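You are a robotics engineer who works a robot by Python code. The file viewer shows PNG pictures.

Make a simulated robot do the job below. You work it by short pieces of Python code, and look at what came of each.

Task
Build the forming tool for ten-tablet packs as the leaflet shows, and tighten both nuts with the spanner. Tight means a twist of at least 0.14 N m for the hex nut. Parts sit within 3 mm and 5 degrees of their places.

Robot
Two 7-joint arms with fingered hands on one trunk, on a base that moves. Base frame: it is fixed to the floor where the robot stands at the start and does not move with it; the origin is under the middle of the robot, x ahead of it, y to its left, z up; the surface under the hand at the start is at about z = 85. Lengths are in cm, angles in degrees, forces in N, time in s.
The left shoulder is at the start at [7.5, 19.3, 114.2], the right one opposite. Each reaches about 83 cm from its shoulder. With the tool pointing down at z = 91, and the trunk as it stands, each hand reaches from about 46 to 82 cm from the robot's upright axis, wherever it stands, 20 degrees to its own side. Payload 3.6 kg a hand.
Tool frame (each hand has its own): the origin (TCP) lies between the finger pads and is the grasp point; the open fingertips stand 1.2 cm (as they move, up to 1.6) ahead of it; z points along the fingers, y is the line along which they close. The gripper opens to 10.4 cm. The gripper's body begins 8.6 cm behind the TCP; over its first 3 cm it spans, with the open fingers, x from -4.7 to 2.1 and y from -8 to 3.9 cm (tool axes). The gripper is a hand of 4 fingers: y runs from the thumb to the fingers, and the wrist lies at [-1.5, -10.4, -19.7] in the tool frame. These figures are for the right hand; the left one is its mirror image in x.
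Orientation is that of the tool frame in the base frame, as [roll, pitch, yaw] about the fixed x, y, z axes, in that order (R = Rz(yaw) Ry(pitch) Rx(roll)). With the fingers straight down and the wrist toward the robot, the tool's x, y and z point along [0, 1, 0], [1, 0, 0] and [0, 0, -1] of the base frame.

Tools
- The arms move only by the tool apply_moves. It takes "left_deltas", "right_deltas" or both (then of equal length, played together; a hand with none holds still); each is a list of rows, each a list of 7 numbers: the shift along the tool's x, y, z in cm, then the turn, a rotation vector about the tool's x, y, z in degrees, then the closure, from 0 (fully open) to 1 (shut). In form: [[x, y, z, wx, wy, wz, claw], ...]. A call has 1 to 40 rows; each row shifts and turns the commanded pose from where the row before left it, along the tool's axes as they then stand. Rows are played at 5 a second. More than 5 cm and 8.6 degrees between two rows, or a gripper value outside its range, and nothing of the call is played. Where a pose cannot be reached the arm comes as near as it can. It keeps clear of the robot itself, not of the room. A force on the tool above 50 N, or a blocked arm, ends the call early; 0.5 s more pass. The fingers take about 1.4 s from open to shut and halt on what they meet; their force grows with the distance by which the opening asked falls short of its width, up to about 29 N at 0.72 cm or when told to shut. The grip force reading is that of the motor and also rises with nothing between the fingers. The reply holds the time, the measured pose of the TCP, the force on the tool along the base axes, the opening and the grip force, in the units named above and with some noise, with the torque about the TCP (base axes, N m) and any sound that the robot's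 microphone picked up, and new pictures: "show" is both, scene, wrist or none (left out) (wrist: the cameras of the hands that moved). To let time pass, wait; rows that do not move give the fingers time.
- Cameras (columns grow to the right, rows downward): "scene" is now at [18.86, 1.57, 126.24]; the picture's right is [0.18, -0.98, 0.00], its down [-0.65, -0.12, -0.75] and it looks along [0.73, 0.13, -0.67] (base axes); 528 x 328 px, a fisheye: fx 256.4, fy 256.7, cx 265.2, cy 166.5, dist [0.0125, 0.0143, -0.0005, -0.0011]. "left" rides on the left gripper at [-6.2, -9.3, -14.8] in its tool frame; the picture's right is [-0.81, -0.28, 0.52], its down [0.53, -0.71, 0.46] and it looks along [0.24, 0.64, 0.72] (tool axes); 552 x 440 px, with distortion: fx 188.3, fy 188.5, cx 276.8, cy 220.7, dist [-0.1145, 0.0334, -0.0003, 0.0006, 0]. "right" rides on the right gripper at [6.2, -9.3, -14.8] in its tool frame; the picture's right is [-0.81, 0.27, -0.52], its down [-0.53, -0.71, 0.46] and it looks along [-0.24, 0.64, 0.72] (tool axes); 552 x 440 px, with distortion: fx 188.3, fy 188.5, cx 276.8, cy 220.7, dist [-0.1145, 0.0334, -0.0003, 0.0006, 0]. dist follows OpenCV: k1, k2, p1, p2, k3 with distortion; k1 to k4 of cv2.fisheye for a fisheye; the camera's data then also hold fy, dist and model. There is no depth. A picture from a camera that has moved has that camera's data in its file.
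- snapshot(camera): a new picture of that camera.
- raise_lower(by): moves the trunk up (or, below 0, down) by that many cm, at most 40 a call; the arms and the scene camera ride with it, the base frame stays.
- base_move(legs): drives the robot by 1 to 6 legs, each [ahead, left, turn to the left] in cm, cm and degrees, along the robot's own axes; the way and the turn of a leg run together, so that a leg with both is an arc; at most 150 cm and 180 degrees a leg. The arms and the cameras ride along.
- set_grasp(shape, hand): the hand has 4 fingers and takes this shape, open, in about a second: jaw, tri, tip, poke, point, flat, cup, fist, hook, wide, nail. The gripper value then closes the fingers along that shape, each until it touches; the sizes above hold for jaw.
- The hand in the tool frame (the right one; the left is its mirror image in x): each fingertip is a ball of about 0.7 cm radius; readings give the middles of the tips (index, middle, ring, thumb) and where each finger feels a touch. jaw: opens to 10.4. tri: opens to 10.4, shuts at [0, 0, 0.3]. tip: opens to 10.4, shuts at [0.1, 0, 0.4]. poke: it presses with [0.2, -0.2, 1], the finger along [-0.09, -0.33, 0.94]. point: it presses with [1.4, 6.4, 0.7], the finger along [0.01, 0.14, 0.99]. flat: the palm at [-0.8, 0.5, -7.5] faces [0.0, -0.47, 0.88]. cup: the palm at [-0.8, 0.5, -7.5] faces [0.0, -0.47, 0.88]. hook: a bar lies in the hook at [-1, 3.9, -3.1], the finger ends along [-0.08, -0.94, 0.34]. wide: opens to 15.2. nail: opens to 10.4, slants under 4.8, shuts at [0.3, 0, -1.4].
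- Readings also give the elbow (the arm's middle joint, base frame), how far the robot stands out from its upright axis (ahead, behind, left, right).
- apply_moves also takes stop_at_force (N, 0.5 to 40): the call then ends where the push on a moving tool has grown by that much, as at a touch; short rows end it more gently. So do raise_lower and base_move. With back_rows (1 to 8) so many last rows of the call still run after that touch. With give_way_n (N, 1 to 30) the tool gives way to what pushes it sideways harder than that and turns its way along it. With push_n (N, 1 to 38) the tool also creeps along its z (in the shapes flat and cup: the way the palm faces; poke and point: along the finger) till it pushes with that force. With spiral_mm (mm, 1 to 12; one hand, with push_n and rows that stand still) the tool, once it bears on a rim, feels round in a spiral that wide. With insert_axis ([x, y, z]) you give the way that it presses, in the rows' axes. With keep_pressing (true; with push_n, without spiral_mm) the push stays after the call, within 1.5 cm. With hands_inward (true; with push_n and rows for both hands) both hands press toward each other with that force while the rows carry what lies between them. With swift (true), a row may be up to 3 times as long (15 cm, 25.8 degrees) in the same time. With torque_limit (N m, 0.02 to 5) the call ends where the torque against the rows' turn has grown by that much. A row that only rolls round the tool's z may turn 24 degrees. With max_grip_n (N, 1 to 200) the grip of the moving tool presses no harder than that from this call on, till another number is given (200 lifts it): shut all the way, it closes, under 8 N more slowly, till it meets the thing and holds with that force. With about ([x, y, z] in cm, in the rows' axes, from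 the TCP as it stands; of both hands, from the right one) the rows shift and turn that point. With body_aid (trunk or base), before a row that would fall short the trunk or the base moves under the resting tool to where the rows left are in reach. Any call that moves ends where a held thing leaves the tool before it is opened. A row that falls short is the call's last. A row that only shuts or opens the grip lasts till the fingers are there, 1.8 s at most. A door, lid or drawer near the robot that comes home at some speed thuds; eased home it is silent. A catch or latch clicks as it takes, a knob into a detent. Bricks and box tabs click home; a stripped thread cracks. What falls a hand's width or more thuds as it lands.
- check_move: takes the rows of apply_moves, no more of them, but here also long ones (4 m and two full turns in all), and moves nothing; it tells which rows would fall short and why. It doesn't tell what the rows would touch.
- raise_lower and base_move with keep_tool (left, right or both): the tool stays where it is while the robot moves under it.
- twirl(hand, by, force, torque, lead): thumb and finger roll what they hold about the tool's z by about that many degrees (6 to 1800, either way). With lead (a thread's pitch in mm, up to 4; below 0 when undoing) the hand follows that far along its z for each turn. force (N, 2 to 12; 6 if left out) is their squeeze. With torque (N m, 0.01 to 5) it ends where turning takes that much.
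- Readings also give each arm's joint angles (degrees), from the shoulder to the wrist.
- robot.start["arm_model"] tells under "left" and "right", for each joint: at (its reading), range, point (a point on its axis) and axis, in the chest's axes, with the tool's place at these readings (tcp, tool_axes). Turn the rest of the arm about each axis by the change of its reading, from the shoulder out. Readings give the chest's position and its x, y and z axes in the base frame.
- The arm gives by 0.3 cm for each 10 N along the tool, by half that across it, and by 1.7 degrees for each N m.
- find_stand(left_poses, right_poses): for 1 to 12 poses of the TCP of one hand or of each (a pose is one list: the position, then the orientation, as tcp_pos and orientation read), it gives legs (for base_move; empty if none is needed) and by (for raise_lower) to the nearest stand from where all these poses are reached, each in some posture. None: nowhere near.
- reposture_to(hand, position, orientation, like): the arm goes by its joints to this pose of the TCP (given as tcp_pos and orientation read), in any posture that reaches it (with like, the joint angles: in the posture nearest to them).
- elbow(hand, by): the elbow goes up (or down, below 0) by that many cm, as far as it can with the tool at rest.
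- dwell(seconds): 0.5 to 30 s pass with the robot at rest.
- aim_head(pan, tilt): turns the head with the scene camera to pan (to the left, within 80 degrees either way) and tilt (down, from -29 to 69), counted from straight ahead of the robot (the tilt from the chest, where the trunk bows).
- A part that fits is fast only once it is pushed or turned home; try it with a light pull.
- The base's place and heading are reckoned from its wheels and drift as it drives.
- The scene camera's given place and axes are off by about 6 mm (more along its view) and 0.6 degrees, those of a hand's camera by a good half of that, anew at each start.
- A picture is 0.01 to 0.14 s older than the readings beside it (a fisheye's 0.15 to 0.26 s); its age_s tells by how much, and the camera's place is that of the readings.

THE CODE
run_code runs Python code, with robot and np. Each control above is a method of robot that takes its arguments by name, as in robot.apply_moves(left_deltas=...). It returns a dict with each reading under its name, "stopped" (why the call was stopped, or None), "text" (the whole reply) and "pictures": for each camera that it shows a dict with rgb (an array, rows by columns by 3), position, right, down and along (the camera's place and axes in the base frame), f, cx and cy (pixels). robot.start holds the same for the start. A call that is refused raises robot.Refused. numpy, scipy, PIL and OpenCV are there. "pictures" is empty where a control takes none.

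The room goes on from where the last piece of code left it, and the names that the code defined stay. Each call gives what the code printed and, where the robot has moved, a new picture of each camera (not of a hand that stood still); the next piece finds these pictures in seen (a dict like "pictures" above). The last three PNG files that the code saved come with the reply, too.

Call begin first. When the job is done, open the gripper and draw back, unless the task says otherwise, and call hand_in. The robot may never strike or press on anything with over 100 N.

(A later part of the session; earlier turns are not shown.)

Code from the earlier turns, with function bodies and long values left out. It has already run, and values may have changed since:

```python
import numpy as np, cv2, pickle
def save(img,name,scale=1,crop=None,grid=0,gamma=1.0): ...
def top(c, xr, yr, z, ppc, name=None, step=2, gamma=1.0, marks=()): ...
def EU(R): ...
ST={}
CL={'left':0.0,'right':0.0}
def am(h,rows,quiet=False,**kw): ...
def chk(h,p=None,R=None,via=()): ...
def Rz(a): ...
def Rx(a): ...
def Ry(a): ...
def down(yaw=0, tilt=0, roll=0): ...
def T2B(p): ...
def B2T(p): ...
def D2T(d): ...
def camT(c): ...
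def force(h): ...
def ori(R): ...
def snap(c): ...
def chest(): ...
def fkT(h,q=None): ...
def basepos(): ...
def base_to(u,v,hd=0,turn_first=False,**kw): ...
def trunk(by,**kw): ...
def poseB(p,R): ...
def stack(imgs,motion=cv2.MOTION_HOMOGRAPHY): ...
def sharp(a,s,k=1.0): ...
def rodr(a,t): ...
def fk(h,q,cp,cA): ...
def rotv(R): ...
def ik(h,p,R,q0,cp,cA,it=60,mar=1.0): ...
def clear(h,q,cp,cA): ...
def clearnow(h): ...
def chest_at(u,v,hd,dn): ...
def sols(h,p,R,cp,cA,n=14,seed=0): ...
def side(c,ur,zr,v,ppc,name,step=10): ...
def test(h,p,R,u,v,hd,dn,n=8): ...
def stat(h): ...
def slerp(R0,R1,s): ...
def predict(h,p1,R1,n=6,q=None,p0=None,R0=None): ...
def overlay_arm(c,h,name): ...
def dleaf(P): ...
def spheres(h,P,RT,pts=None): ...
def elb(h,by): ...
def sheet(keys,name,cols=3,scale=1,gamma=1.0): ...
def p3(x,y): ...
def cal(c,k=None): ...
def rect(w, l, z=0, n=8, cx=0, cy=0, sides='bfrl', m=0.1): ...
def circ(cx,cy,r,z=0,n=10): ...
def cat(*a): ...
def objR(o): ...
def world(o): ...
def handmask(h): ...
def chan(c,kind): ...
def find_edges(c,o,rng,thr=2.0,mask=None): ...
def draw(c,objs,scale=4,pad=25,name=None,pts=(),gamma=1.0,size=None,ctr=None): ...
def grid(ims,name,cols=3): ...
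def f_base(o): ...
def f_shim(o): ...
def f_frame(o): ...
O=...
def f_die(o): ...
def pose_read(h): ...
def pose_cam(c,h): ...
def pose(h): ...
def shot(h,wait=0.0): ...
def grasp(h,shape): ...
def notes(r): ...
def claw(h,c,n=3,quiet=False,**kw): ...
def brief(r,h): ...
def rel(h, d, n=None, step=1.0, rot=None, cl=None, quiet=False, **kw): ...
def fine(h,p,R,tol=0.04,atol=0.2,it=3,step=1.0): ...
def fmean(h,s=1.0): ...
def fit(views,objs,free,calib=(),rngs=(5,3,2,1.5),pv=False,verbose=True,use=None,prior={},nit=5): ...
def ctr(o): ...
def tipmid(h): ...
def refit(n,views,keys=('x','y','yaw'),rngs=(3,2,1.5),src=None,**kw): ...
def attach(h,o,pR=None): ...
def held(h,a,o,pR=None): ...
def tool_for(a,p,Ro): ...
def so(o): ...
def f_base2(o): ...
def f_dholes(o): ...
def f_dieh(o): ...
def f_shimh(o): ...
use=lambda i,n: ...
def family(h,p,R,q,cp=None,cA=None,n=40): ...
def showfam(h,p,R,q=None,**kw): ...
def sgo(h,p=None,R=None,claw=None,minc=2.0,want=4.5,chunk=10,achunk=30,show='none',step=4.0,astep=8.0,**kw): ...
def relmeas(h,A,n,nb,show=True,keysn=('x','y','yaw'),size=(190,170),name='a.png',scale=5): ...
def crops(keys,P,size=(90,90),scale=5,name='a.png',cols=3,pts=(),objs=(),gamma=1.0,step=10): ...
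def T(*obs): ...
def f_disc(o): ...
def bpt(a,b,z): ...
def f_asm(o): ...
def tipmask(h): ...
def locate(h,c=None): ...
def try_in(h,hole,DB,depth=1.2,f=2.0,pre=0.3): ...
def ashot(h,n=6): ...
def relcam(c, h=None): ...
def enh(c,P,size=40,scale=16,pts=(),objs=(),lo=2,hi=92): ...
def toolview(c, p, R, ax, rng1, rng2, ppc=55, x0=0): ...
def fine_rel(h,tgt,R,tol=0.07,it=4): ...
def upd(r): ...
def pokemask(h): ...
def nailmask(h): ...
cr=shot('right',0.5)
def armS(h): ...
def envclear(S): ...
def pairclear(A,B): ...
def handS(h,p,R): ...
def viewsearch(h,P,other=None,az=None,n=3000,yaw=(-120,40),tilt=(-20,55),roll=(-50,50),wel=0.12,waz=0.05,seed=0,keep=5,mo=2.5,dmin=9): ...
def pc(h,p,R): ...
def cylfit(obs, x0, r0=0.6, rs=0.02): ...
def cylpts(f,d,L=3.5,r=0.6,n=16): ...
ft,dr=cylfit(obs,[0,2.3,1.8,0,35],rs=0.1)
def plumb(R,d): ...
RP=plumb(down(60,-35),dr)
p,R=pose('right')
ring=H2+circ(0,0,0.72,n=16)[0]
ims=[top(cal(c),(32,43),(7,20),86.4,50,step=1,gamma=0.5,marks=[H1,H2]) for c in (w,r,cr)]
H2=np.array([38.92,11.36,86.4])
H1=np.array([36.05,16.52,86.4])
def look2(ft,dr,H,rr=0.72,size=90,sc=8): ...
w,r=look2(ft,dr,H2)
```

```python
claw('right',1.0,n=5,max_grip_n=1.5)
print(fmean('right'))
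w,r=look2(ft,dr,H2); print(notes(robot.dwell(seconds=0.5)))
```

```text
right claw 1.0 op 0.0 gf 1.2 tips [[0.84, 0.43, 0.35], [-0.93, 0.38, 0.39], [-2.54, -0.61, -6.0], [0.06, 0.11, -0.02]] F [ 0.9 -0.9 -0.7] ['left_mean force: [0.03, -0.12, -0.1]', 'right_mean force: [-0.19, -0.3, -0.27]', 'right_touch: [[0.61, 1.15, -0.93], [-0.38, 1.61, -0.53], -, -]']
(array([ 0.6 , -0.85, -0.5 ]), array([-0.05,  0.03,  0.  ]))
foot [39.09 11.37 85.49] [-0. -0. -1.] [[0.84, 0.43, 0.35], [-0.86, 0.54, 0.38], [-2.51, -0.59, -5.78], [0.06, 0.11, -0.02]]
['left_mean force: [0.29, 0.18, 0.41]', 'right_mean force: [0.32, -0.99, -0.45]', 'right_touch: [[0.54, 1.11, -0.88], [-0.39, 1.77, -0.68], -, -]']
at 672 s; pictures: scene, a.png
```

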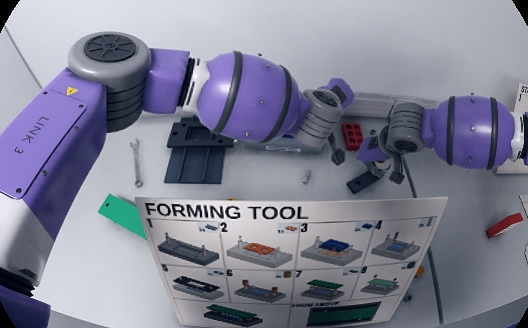

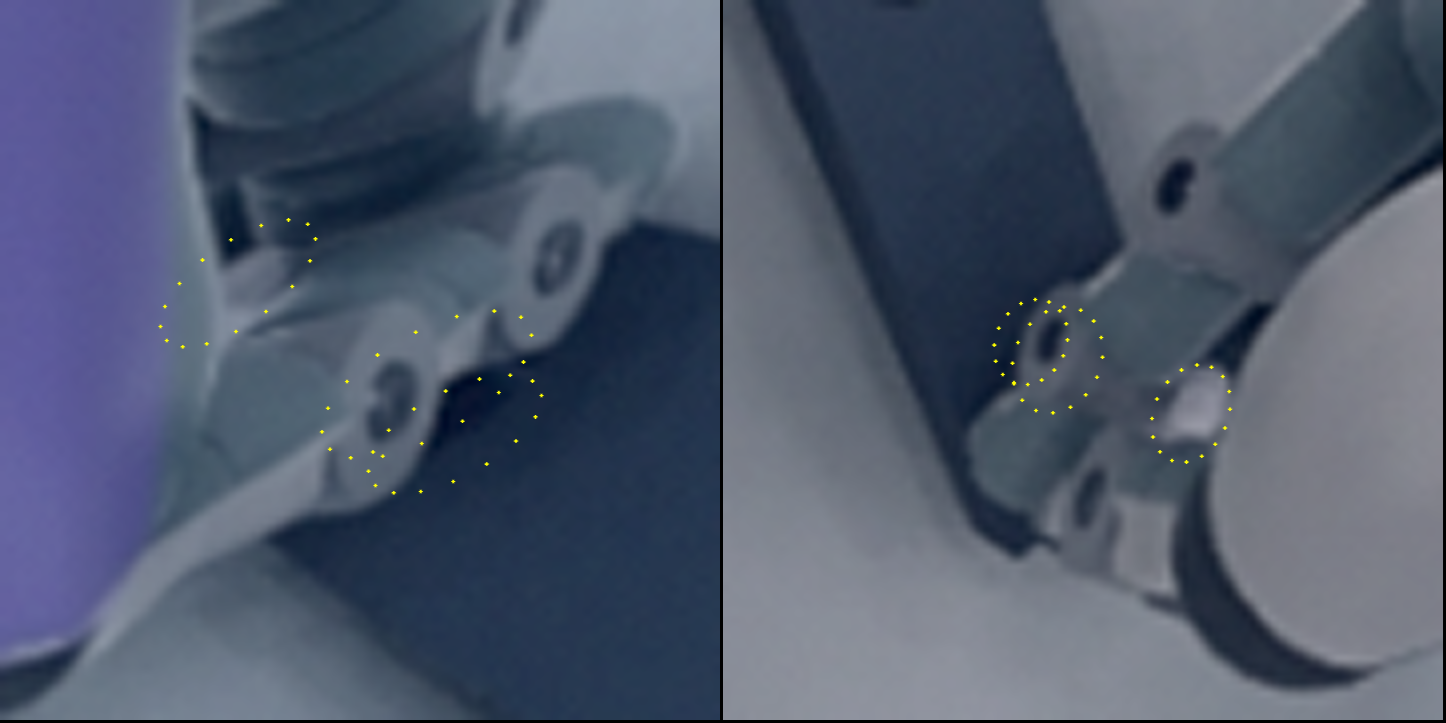

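```python
r_=rel('right',[-0.03,-0.03,-0.3],step=0.15,stop_at_force=3)
p,R=pose('right'); print('tool y in table',R[:,1])
ims=[]; y0=0.45
for c in (0.9,0.82,0.74):
    y1=0.7+10.3*(1-c)/2; up=-(y1-y0)*R[2,1]; y0=y1
    c0=CL['right']; n=5
    rows=[list(R.T@np.array([0,0,up/n]))+[0,0,0,c0+(c-c0)*(i+1)/n] for i in range(n)]
    r_=am('right',rows+[[0,0,0,0,0,0,c]]*2,quiet=True,max_grip_n=5)
    print(c,ST['right_fingertips'],fmean('right',.5),notes(r_))
    w=shot('left'); r=shot('right')
    ims+=[draw(cc,[],scale=5,pts=H2+circ(0,0,.72,n=16)[0],size=(120,120),gamma=.7) for cc in (w,r)]
grid(ims[0::2]+ims[1::2],'a.png',3)
```

```text
t 673.3 right p [38.26 10.08 87.94] ytr [ 47.1 -28.4 -24.6] F [-0.5 -0.7 -0.5] T [0.01 0.01 0.03] op 0.0 gf 1.4 clr 4.6  ['right_touch: [[0.61, 0.86, -0.46], [-0.4, 1.71, -0.6], -, -]']
tool y in table [ 0.6   0.64 -0.48]
0.9 [[0.86, 1.1, 0.38], [-0.91, 1.57, 0.51], [-2.52, -0.68, -5.61], [-0.01, -1.24, 0.28]] (array([-1.36, -0.03,  1.8 ]), array([0.03, 0.02, 0.01])) ['left_mean force: [-0.22, -0.16, -0.11]', 'right_mean force: [-1.31, -0.35, 3.04]', 'right_touch: [[0.63, 2.1, -0.6], [-0.43, 2.56, -0.44], -, -]']
0.82 [[0.84, 1.91, 0.48], [-0.9, 1.63, 0.3], [-2.52, -0.68, -5.61], [-0.05, -1.67, 0.35]] (array([ 0.66, -0.73,  3.2 ]), array([ 0.01, -0.03, -0.03])) ['left_mean force: [-0.27, -0.06, -0.13]', 'right_mean force: [-1.98, -0.69, 3.9]', 'right_touch: [[0.8, 2.34, -0.02], [-0.43, 2.9, -0.57], -, -]']
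0.74 [[0.88, 2.02, 0.41], [-0.82, 2.18, 0.4], [-2.52, -0.68, -5.61], [0.09, -2.1, 0.32]] (array([-0.57, -1.14,  2.  ]), array([ 0.05, -0.04, -0.01])) ['left_mean force: [-0.22, 0.05, 0.22]', 'right_mean force: [-0.78, -1.03, 2.1]', 'right_touch: [[0.8, 2.88, -0.69], [-0.46, 3.31, -0.61], -, -]']
at 681 s; pictures: scene, right, a.png
```

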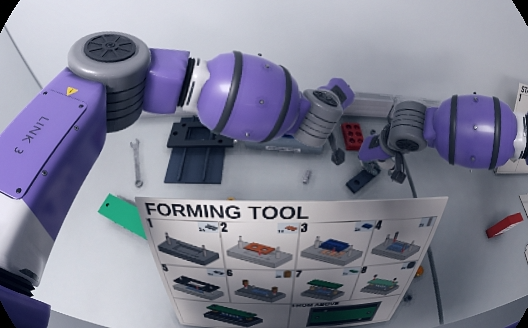

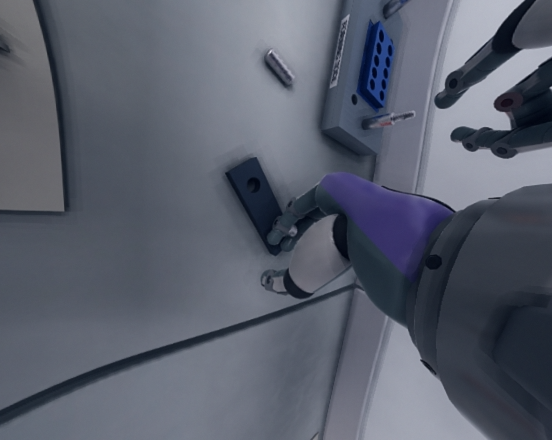

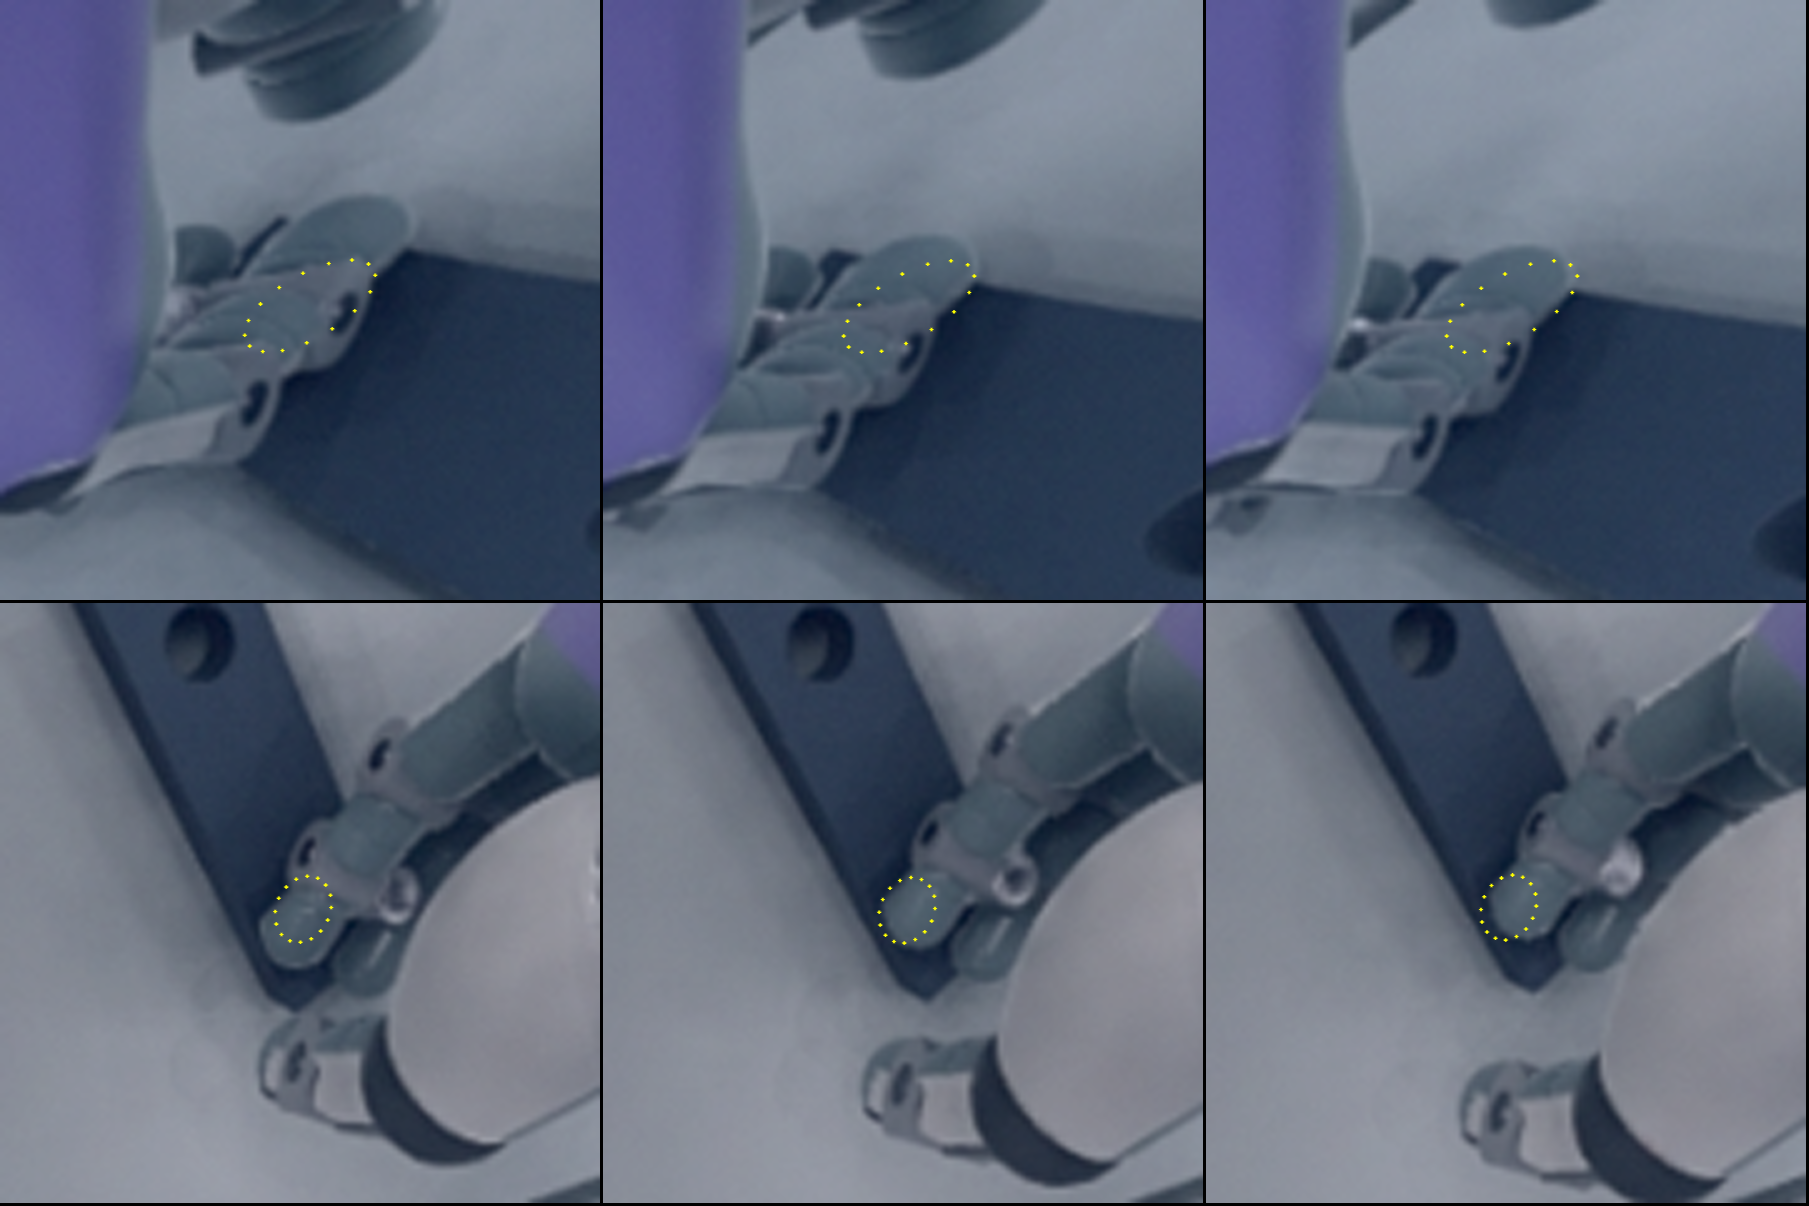

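```python
r_=grasp('right','poke'); print(ST['right_fingertips'],notes(r_),fmean('right',.5))
w=shot('left'); r=shot('right')
grid([draw(cc,[],scale=6,pts=H2+circ(0,0,.72,n=16)[0],size=(150,150),gamma=.7) for cc in (w,r)],'a.png',2)
```

```text
[[0.22, 0.05, 0.36], [-0.89, -0.21, -4.4], [-2.45, -0.72, -5.02], [1.36, 0.03, -3.59]] [] (array([ 0.73, -0.29, -0.1 ]), array([ 0.01, -0.02,  0.01]))
at 683 s; pictures: scene, right, a.png
```

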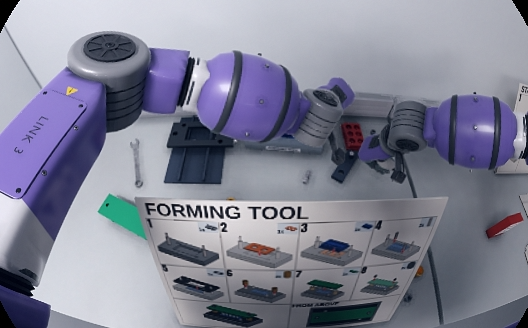

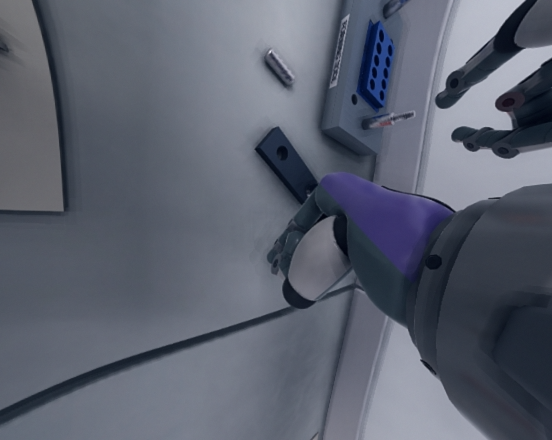

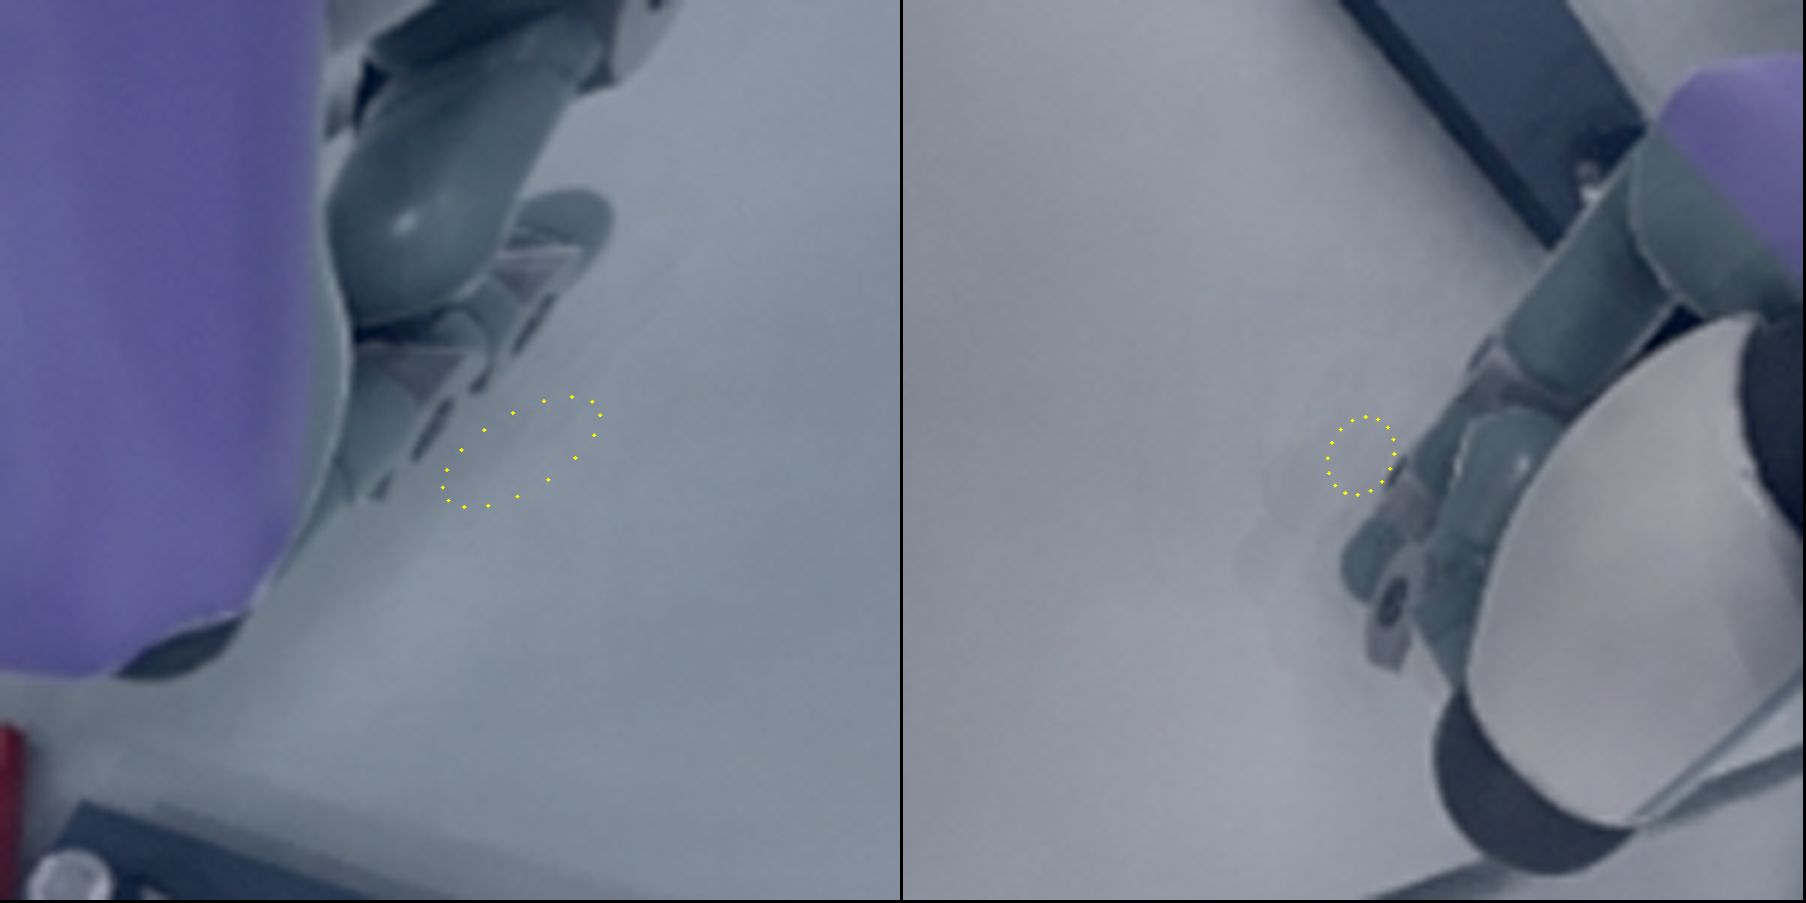

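```python
p,R=pose('right')
sgo('right',p+[0,0,6],R,step=2)
sgo('right',[43,9,95],down(40,-5,-10))
r=shot('right',.5); w=shot('left')
ims=[top(cal(c),(32,58),(4,30),86.4,32,step=2,gamma=0.6,marks=[H1,H2]) for c in (w,r)]
grid(ims,'a.png',2); save(w,'b.png',1.5)
```

```text
right at [38.23 10.17 94.74] [ 47.3 -28.4 -24.5] q [ 114.   58. -119.  112.   60.  -61.    5.] clear 5.7 op 0.02 F [-0.4  0.3  0.2]
right at [42.95  8.92 94.97] [ 39.6  -4.7 -10.1] q [ 108.   67. -112.  101.   76.  -36.   -2.] clear 9.7 op 0.02 F [ 0.2 -0.3 -1.2]
at 686 s; pictures: scene, right, a.png, b.png
```

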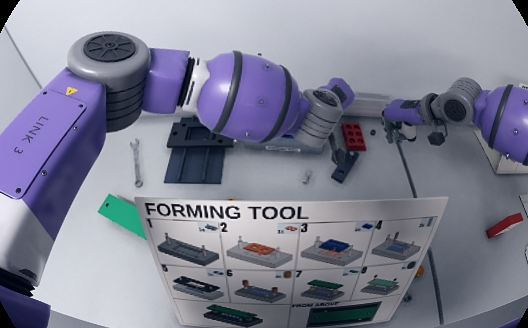

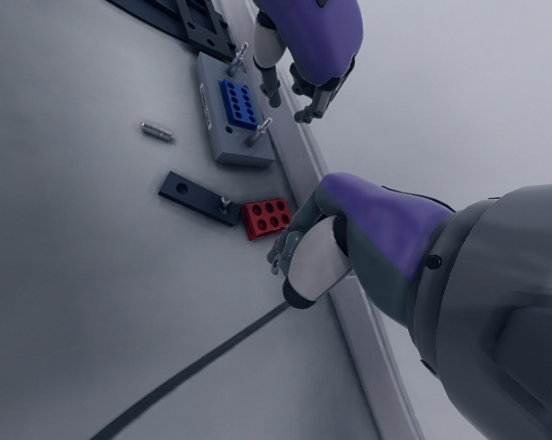

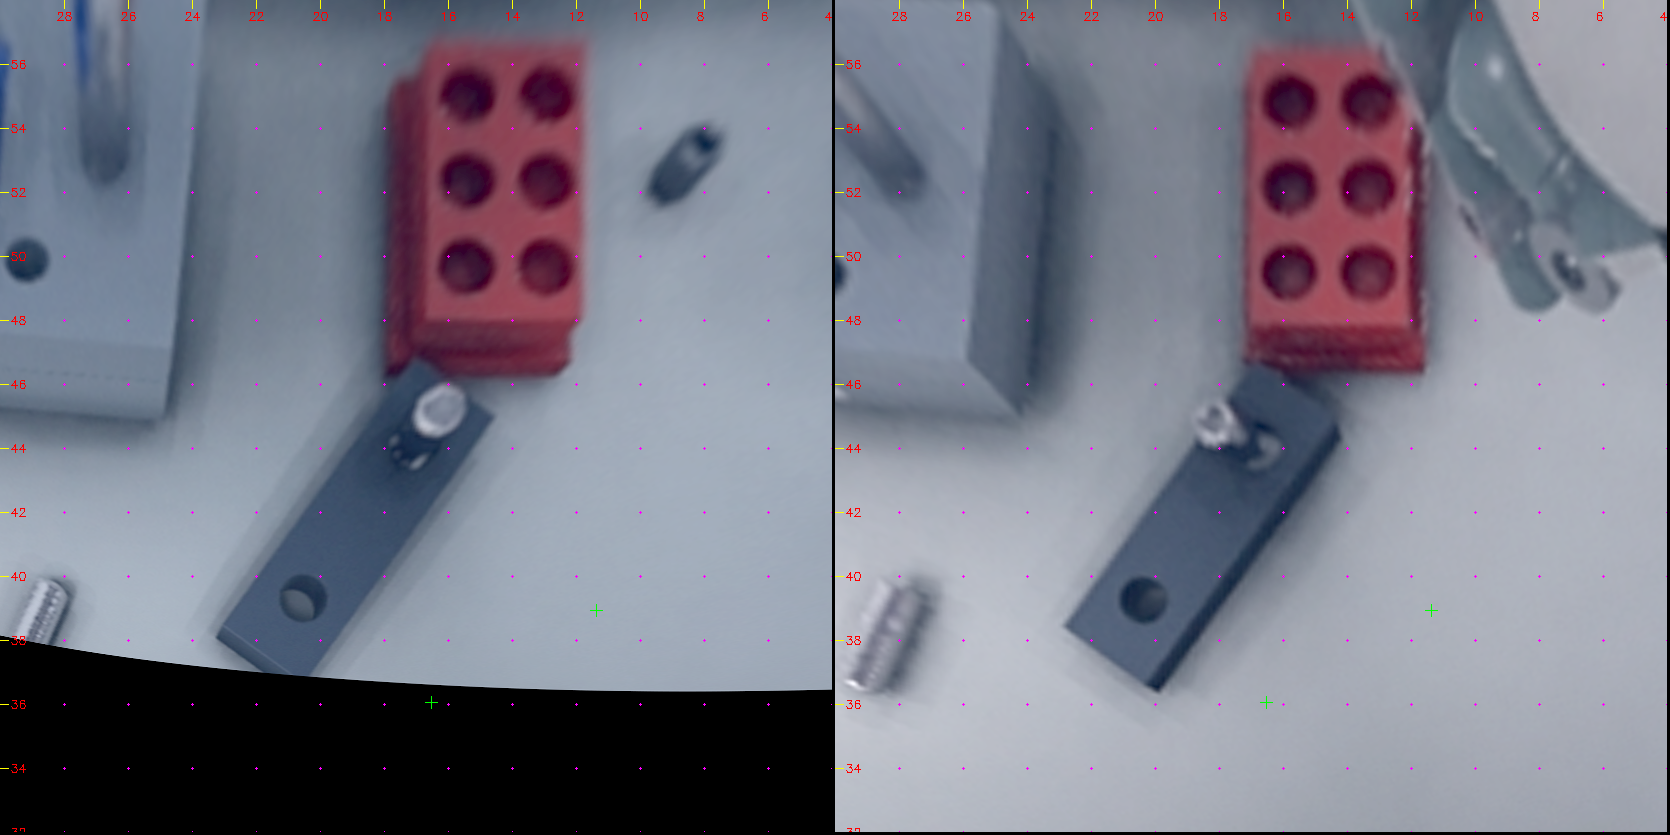

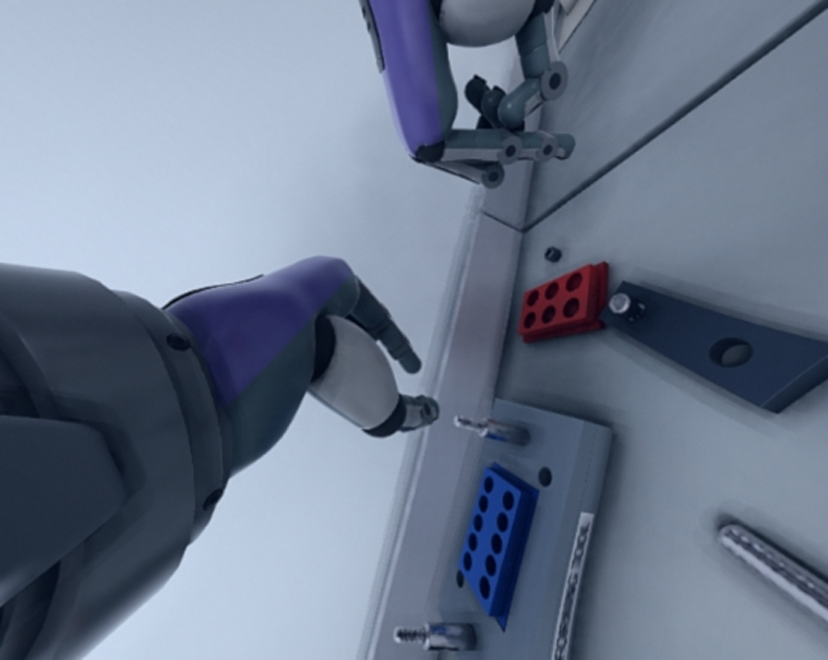

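```python
sgo('left',[50,27,102],down(-53,19,33))
sgo('left',[47,44,103],down(-55,15,15))
def f_rest(o): return cat((rect(o['l'],o['w']),1),(circ(-3.0,0,0.73),1),(circ(3.0,0,0.73),1))
O['rest']=dict(fn=f_rest,x=41.65,y=18.65,z=86.4,yaw=-36.,l=10.1,w=3.1)
O['rest0']=refit('rest',[cr],src=dict(O['rest'],x=37.5,y=13.93,yaw=-61),keys=('x','y','yaw','l','w'))
O['rest']=refit('rest',[r,w],src=dict(O['rest'],l=O['rest0']['l'],w=O['rest0']['w']))
grasp('right','tri'); claw('right',0.52,n=4,max_grip_n=8)
o=O['rest']; RG=down(o['yaw']+90); PG=ctr(o)+RG@[0.3,0,0]
sgo('right',PG+[0,0,3.5],RG)
r=shot('right',.5); o=refit('rest',[r]); draw(r,[o],scale=5,name='a.png',size=(200,160),gamma=.7);
```

```text
left at [ 49.97  27.07 102.18] [-52.9  19.   33.1] q [ 108.    8. -113.   93.   16.  -54.   65.] clear 8.2 op 1.98 F [-0.4 -0.   0.1]
left at [ 47.31  43.9  102.92] [-55.   15.1  14.9] q [ 123.   38. -126.  107.   34.  -20.   56.] clear 10.7 op 1.98 F [-1.1  0.6  0.2]
n 75 med|res| 0.11 rest x=37.50(0.01) y=13.92(0.01) yaw=-61.30(0.11) l=10.44(0.03) w=3.20(0.01)
n 132 med|res| 0.47 rest x=41.82(0.00) y=18.70(0.00) yaw=-35.51(0.09)
right claw 0.52 op 4.94 gf 0.1 tips [[0.89, 3.13, 0.41], [-0.9, 3.14, 0.37], [-2.55, -0.67, -5.52], [-0.03, -3.3, 0.25]] F [ 1.1  0.5 -0.5] ['left_mean force: [0.09, 0.12, 0.01]', 'right_mean force: [0.07, 0.04, -0.15]']
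right at [41.54 18.82 89.95] [54.1 -0.1 -0.3] q [ 100.   58. -112.   96.   98.  -28.  -24.] clear 7.8 op 4.93 F [ 0.8 -0.3  0.3]
n 39 med|res| 0.08 rest x=41.76(0.01) y=18.53(0.01) yaw=-35.96(0.24)
at 694 s; pictures: scene, right, left, a.png
```

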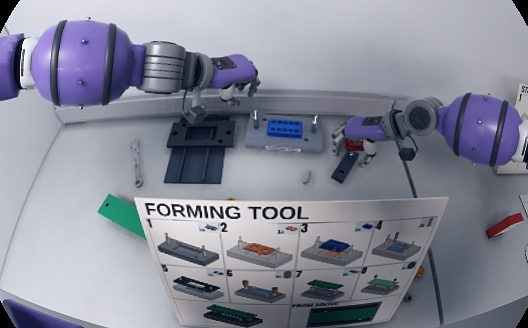

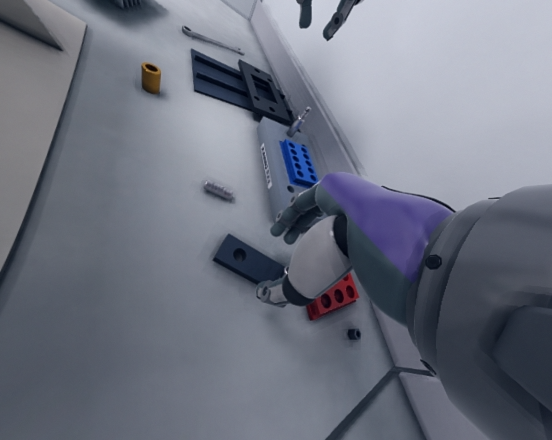

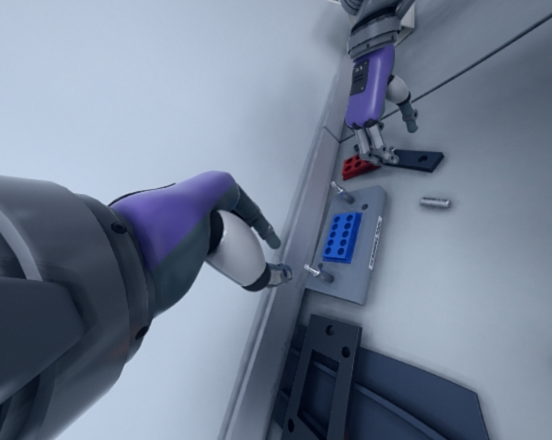

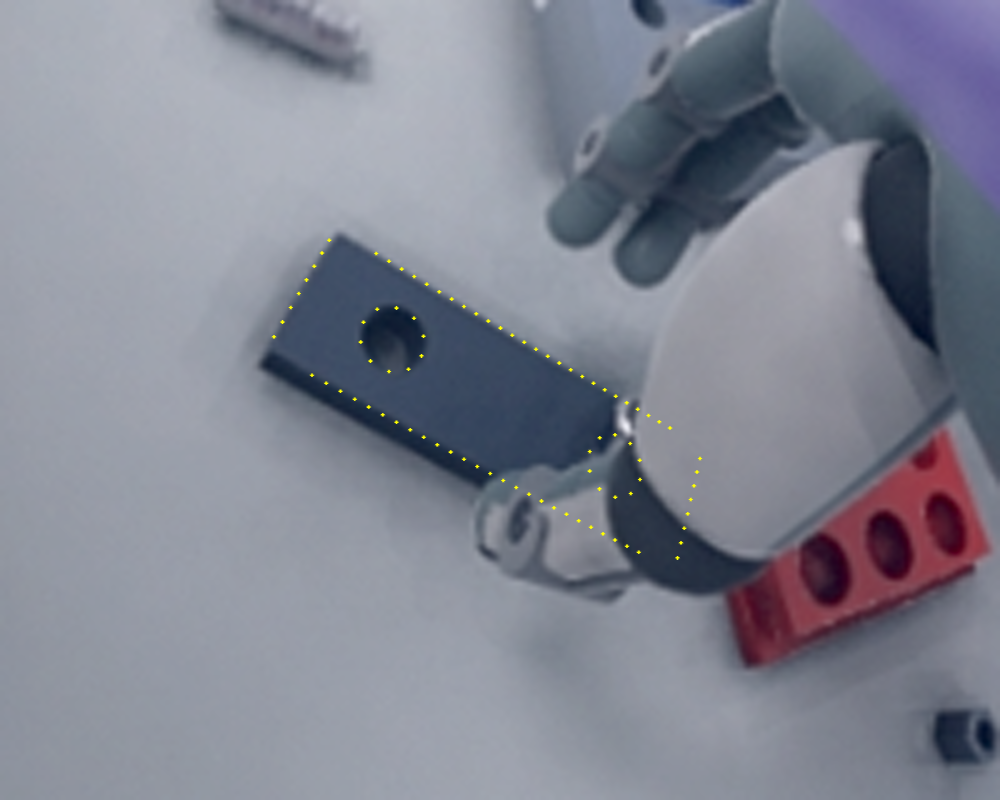

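```python
PG=ctr(o)+RG@[0.2,0,0]; PG[2]=86.35
sgo('right',PG,RG,step=1,stop_at_force=4)
claw('right',1.0,n=8,max_grip_n=8)
a=attach('right',o); o0=O['rest0']
p1,R1=tool_for(a,ctr(o0),objR(o0))
sgo('right',pose('right')[0]+[0,0,0.25],None,step=0.25)
sgo('right',p1+[0,0,0.25],R1,step=0.8,astep=3,stop_at_force=6)
rel('right',[0,0,-0.25],step=0.1,stop_at_force=3)
claw('right',0.52,n=4)
sgo('right',pose('right')[0]+[0,0,5],None,step=2)
r=shot('right',.5); O['rest']=refit('rest',[r],src=o0); draw(r,[O['rest']],scale=5,name='a.png',size=(200,160),gamma=.7);
```

```text
right at [41.5  18.91 86.23] [54.6  0.2 -0. ] q [  94.   55. -110.   91.  100.  -24.  -29.] clear 7.0 op 4.93 F [-0.3 -0.2  0.7]
right claw 1.0 op 2.71 gf 8.0 tips [[0.84, 2.05, 0.49], [-0.94, 2.09, 0.41], [-2.53, -0.35, -6.56], [0.08, -2.15, 0.32]] F [-0.3 -0.6  0.5] ['left_mean force: [0.01, 0.01, 0.01]', 'right_mean force: [-0.28, -0.11, 0.01]', 'right_touch: [[0.77, 1.49, 0.41], [-0.88, 1.52, 0.4], -, [0.02, -1.67, 0.24]]']
right at [41.4  18.78 86.41] [54.6 -0.  -0. ] q [  94.   55. -110.   92.  100.  -25.  -29.] clear 7.0 op 2.72 F [ 0.4  0.4 -2.1]
right at [37.43 14.29 86.57] [29.3  0.2  0.2] q [ 63.  68. -75. 108.  52. -34.  23.] clear 3.5 op 2.72 F [ 0.3  0.2 -3.1]
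t 706.7 right p [37.57 14.31 86.28] ytr [29.3  0.2  0.3] F [ 0.1 -0.3 -1. ] T [0.01 0.   0.  ] op 2.78 gf 8.1 clr 3.5  ['right_touch: [[0.89, 1.43, 0.39], [-0.9, 1.51, 0.42], -, [0.12, -1.67, 0.3]]']
right claw 0.52 op 5.02 gf 0.0 tips [[0.89, 3.18, 0.4], [-0.96, 3.24, 0.44], [-2.48, -0.61, -5.47], [0.0, -3.27, 0.34]] F [ 0.2 -0.3 -1. ] ['left_mean force: [-0.02, -0.09, -0.02]', 'right_mean force: [-0.1, -0.08, 0.17]']
right at [37.33 14.37 91.22] [29.3  0.2  0.2] q [ 104.   70. -118.  114.   53.  -29.   35.] clear 3.8 op 5.02 F [0.5 0.1 0.1]
n 38 med|res| 0.08 rest x=37.52(0.01) y=13.99(0.01) yaw=-61.53(0.24)
at 712 s; pictures: scene, right, a.png
```

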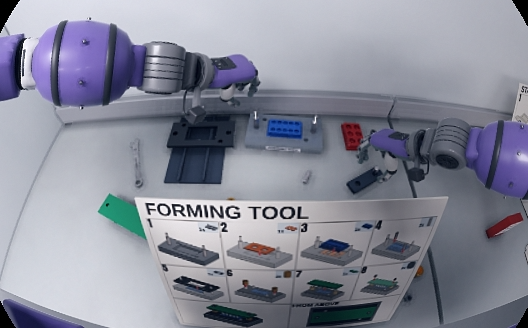

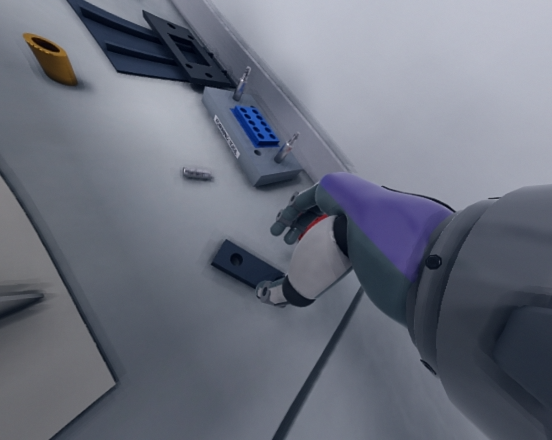

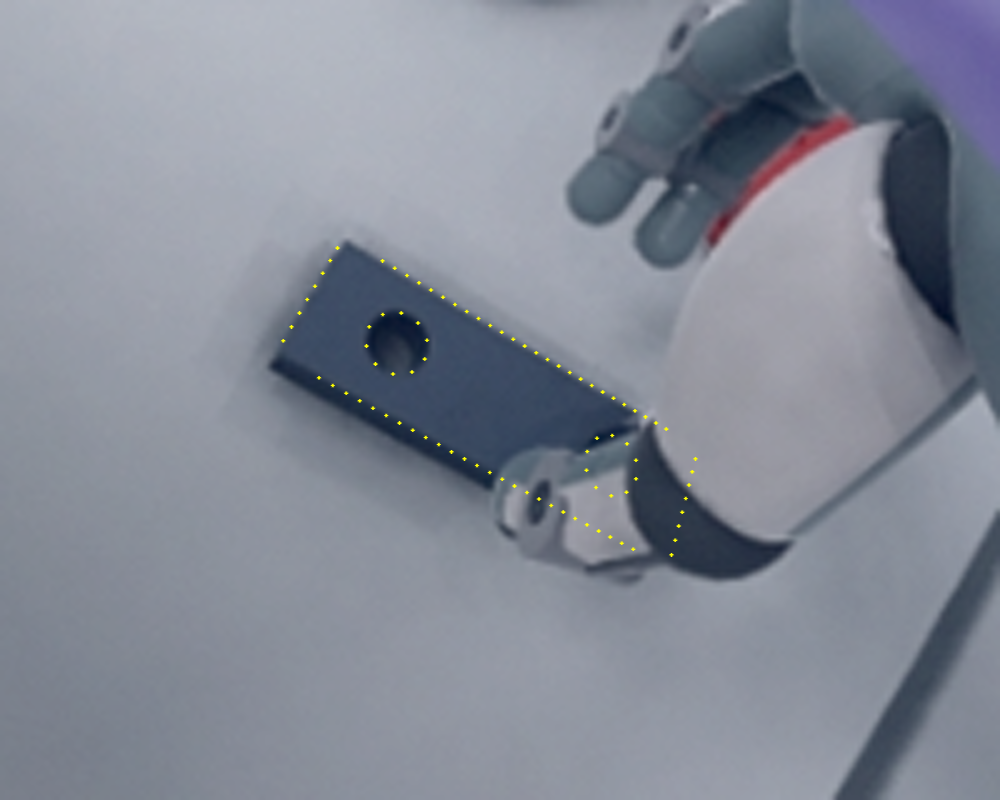

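```python
def rholes(o): return [ctr(o)+objR(o)@[s*3.0,0,0] for s in(-1,1)]
H1,H2=rholes(O['rest']); print(H1,H2)
claw('right',0.7,n=3)
sgo('right',[42,9.5,92],down(50)); ra=shot('right',.5)
sgo('right',[39.8,10.3,91.5],down(50)); rb=shot('right',.5)
ims=[top(cal(c),(36,42),(8.4,14.4),88.47,100,step=1,gamma=0.7,marks=[H2]) for c in (ra,rb)]
grid(ims,'a.png',2)
for c in (ra,rb): refit('rest',[c])
```

```text
[36.09 16.62 86.4 ] [38.95 11.35 86.4 ]
right claw 0.7 op 2.91 gf 0.0 tips [[0.89, 2.18, 0.39], [-0.89, 2.17, 0.43], [-2.52, -0.73, -5.58], [-0.03, -2.33, 0.33]] F [ 0.3 -0.  -0.7] ['left_mean force: [-0.01, -0.09, -0.04]', 'right_mean force: [-0.11, -0.11, 0.03]']
right at [42.05  9.59 92.07] [49.8  0.  -0. ] q [ 103.   66. -112.   90.  116.  -32.  -44.] clear 11.1 op 2.93 F [-0.5  0.3  0.2]
right at [39.91 10.25 91.58] [50.1  0.1 -0.1] q [ 104.   69. -114.   96.  111.  -30.  -39.] clear 8.9 op 2.93 F [ 0.4 -0.4 -0.7]
n 60 med|res| 0.19 rest x=37.49(0.01) y=13.82(0.01) yaw=-61.40(0.16)
n 60 med|res| 0.18 rest x=37.54(0.01) y=13.83(0.01) yaw=-61.48(0.18)
at 716 s; pictures: scene, right, a.png
```

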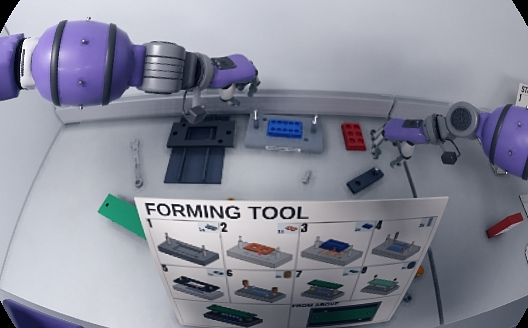

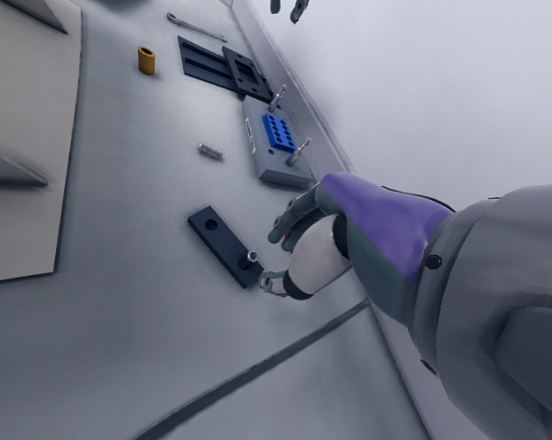

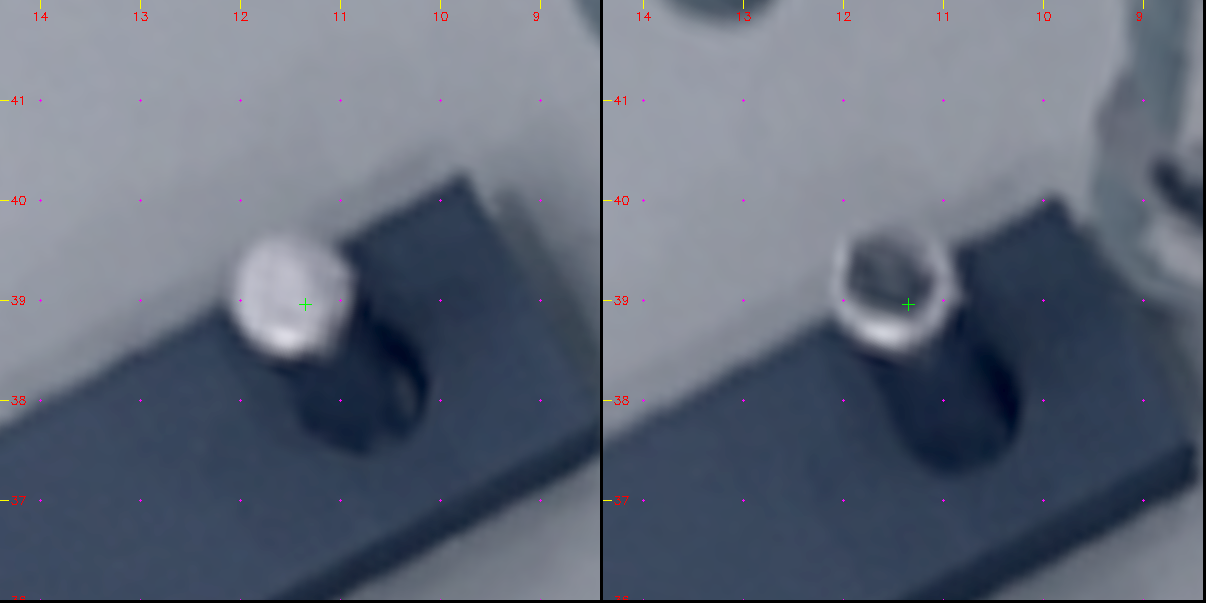

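```python
RG=down(50); PG=np.array([39.05,11.40,87.95])-RG[:,1]*0.2
sgo('right',PG+[0,0,2.5],RG)
sgo('right',PG,RG,step=0.8,stop_at_force=3)
fine('right',PG,RG,tol=0.07)
r0=shot('right',.5)
claw('right',1.0,n=10,max_grip_n=4)
print(fmean('right'),ST['right_fingertips'],ST['right_opening'],ST['right_grip_force'])
r1=shot('right'); p,R=pose('right')
crops([r0,r1],p,size=(80,80),scale=8,cols=2,gamma=.7)
```

```text
right at [38.9  11.27 90.53] [50.3  0.  -0.1] q [ 103.   69. -116.   98.  107.  -28.  -36.] clear 7.4 op 2.93 F [ 0.   0.3 -0.1]
right at [38.85 11.35 87.71] [49.7 -0.1 -0. ] q [  98.   67. -115.   95.  108.  -24.  -38.] clear 7.0 op 2.93 F [ 0.3 -0.  -0.1]
right fine [38.97 11.35 87.98] [49.8 -0.1  0.1] err [0.05 0.11 0.03] clr 7.2
right claw 1.0 op 0.0 gf 3.9 tips [[0.92, 0.61, 0.44], [-0.76, 0.78, 0.5], [-2.57, -0.63, -6.13], [-0.03, -1.13, 0.42]] F [ 0.3 -0.1  0.1] ['left_mean force: [0.07, -0.09, 0.1]', 'right_mean force: [0.01, 0.05, -0.01]', 'right_touch: [[0.4, 0.43, 0.52], [-0.49, 0.43, 0.44], -, [0.0, -0.46, 0.33]]']
(array([-0.44,  0.38,  0.2 ]), array([-0.01,  0.02,  0.  ])) [[0.92, 0.61, 0.44], [-0.76, 0.78, 0.5], [-2.57, -0.63, -6.13], [0.11, -1.19, 0.44]] 0.0 4.1
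at 725 s; pictures: scene, right, a.png
```

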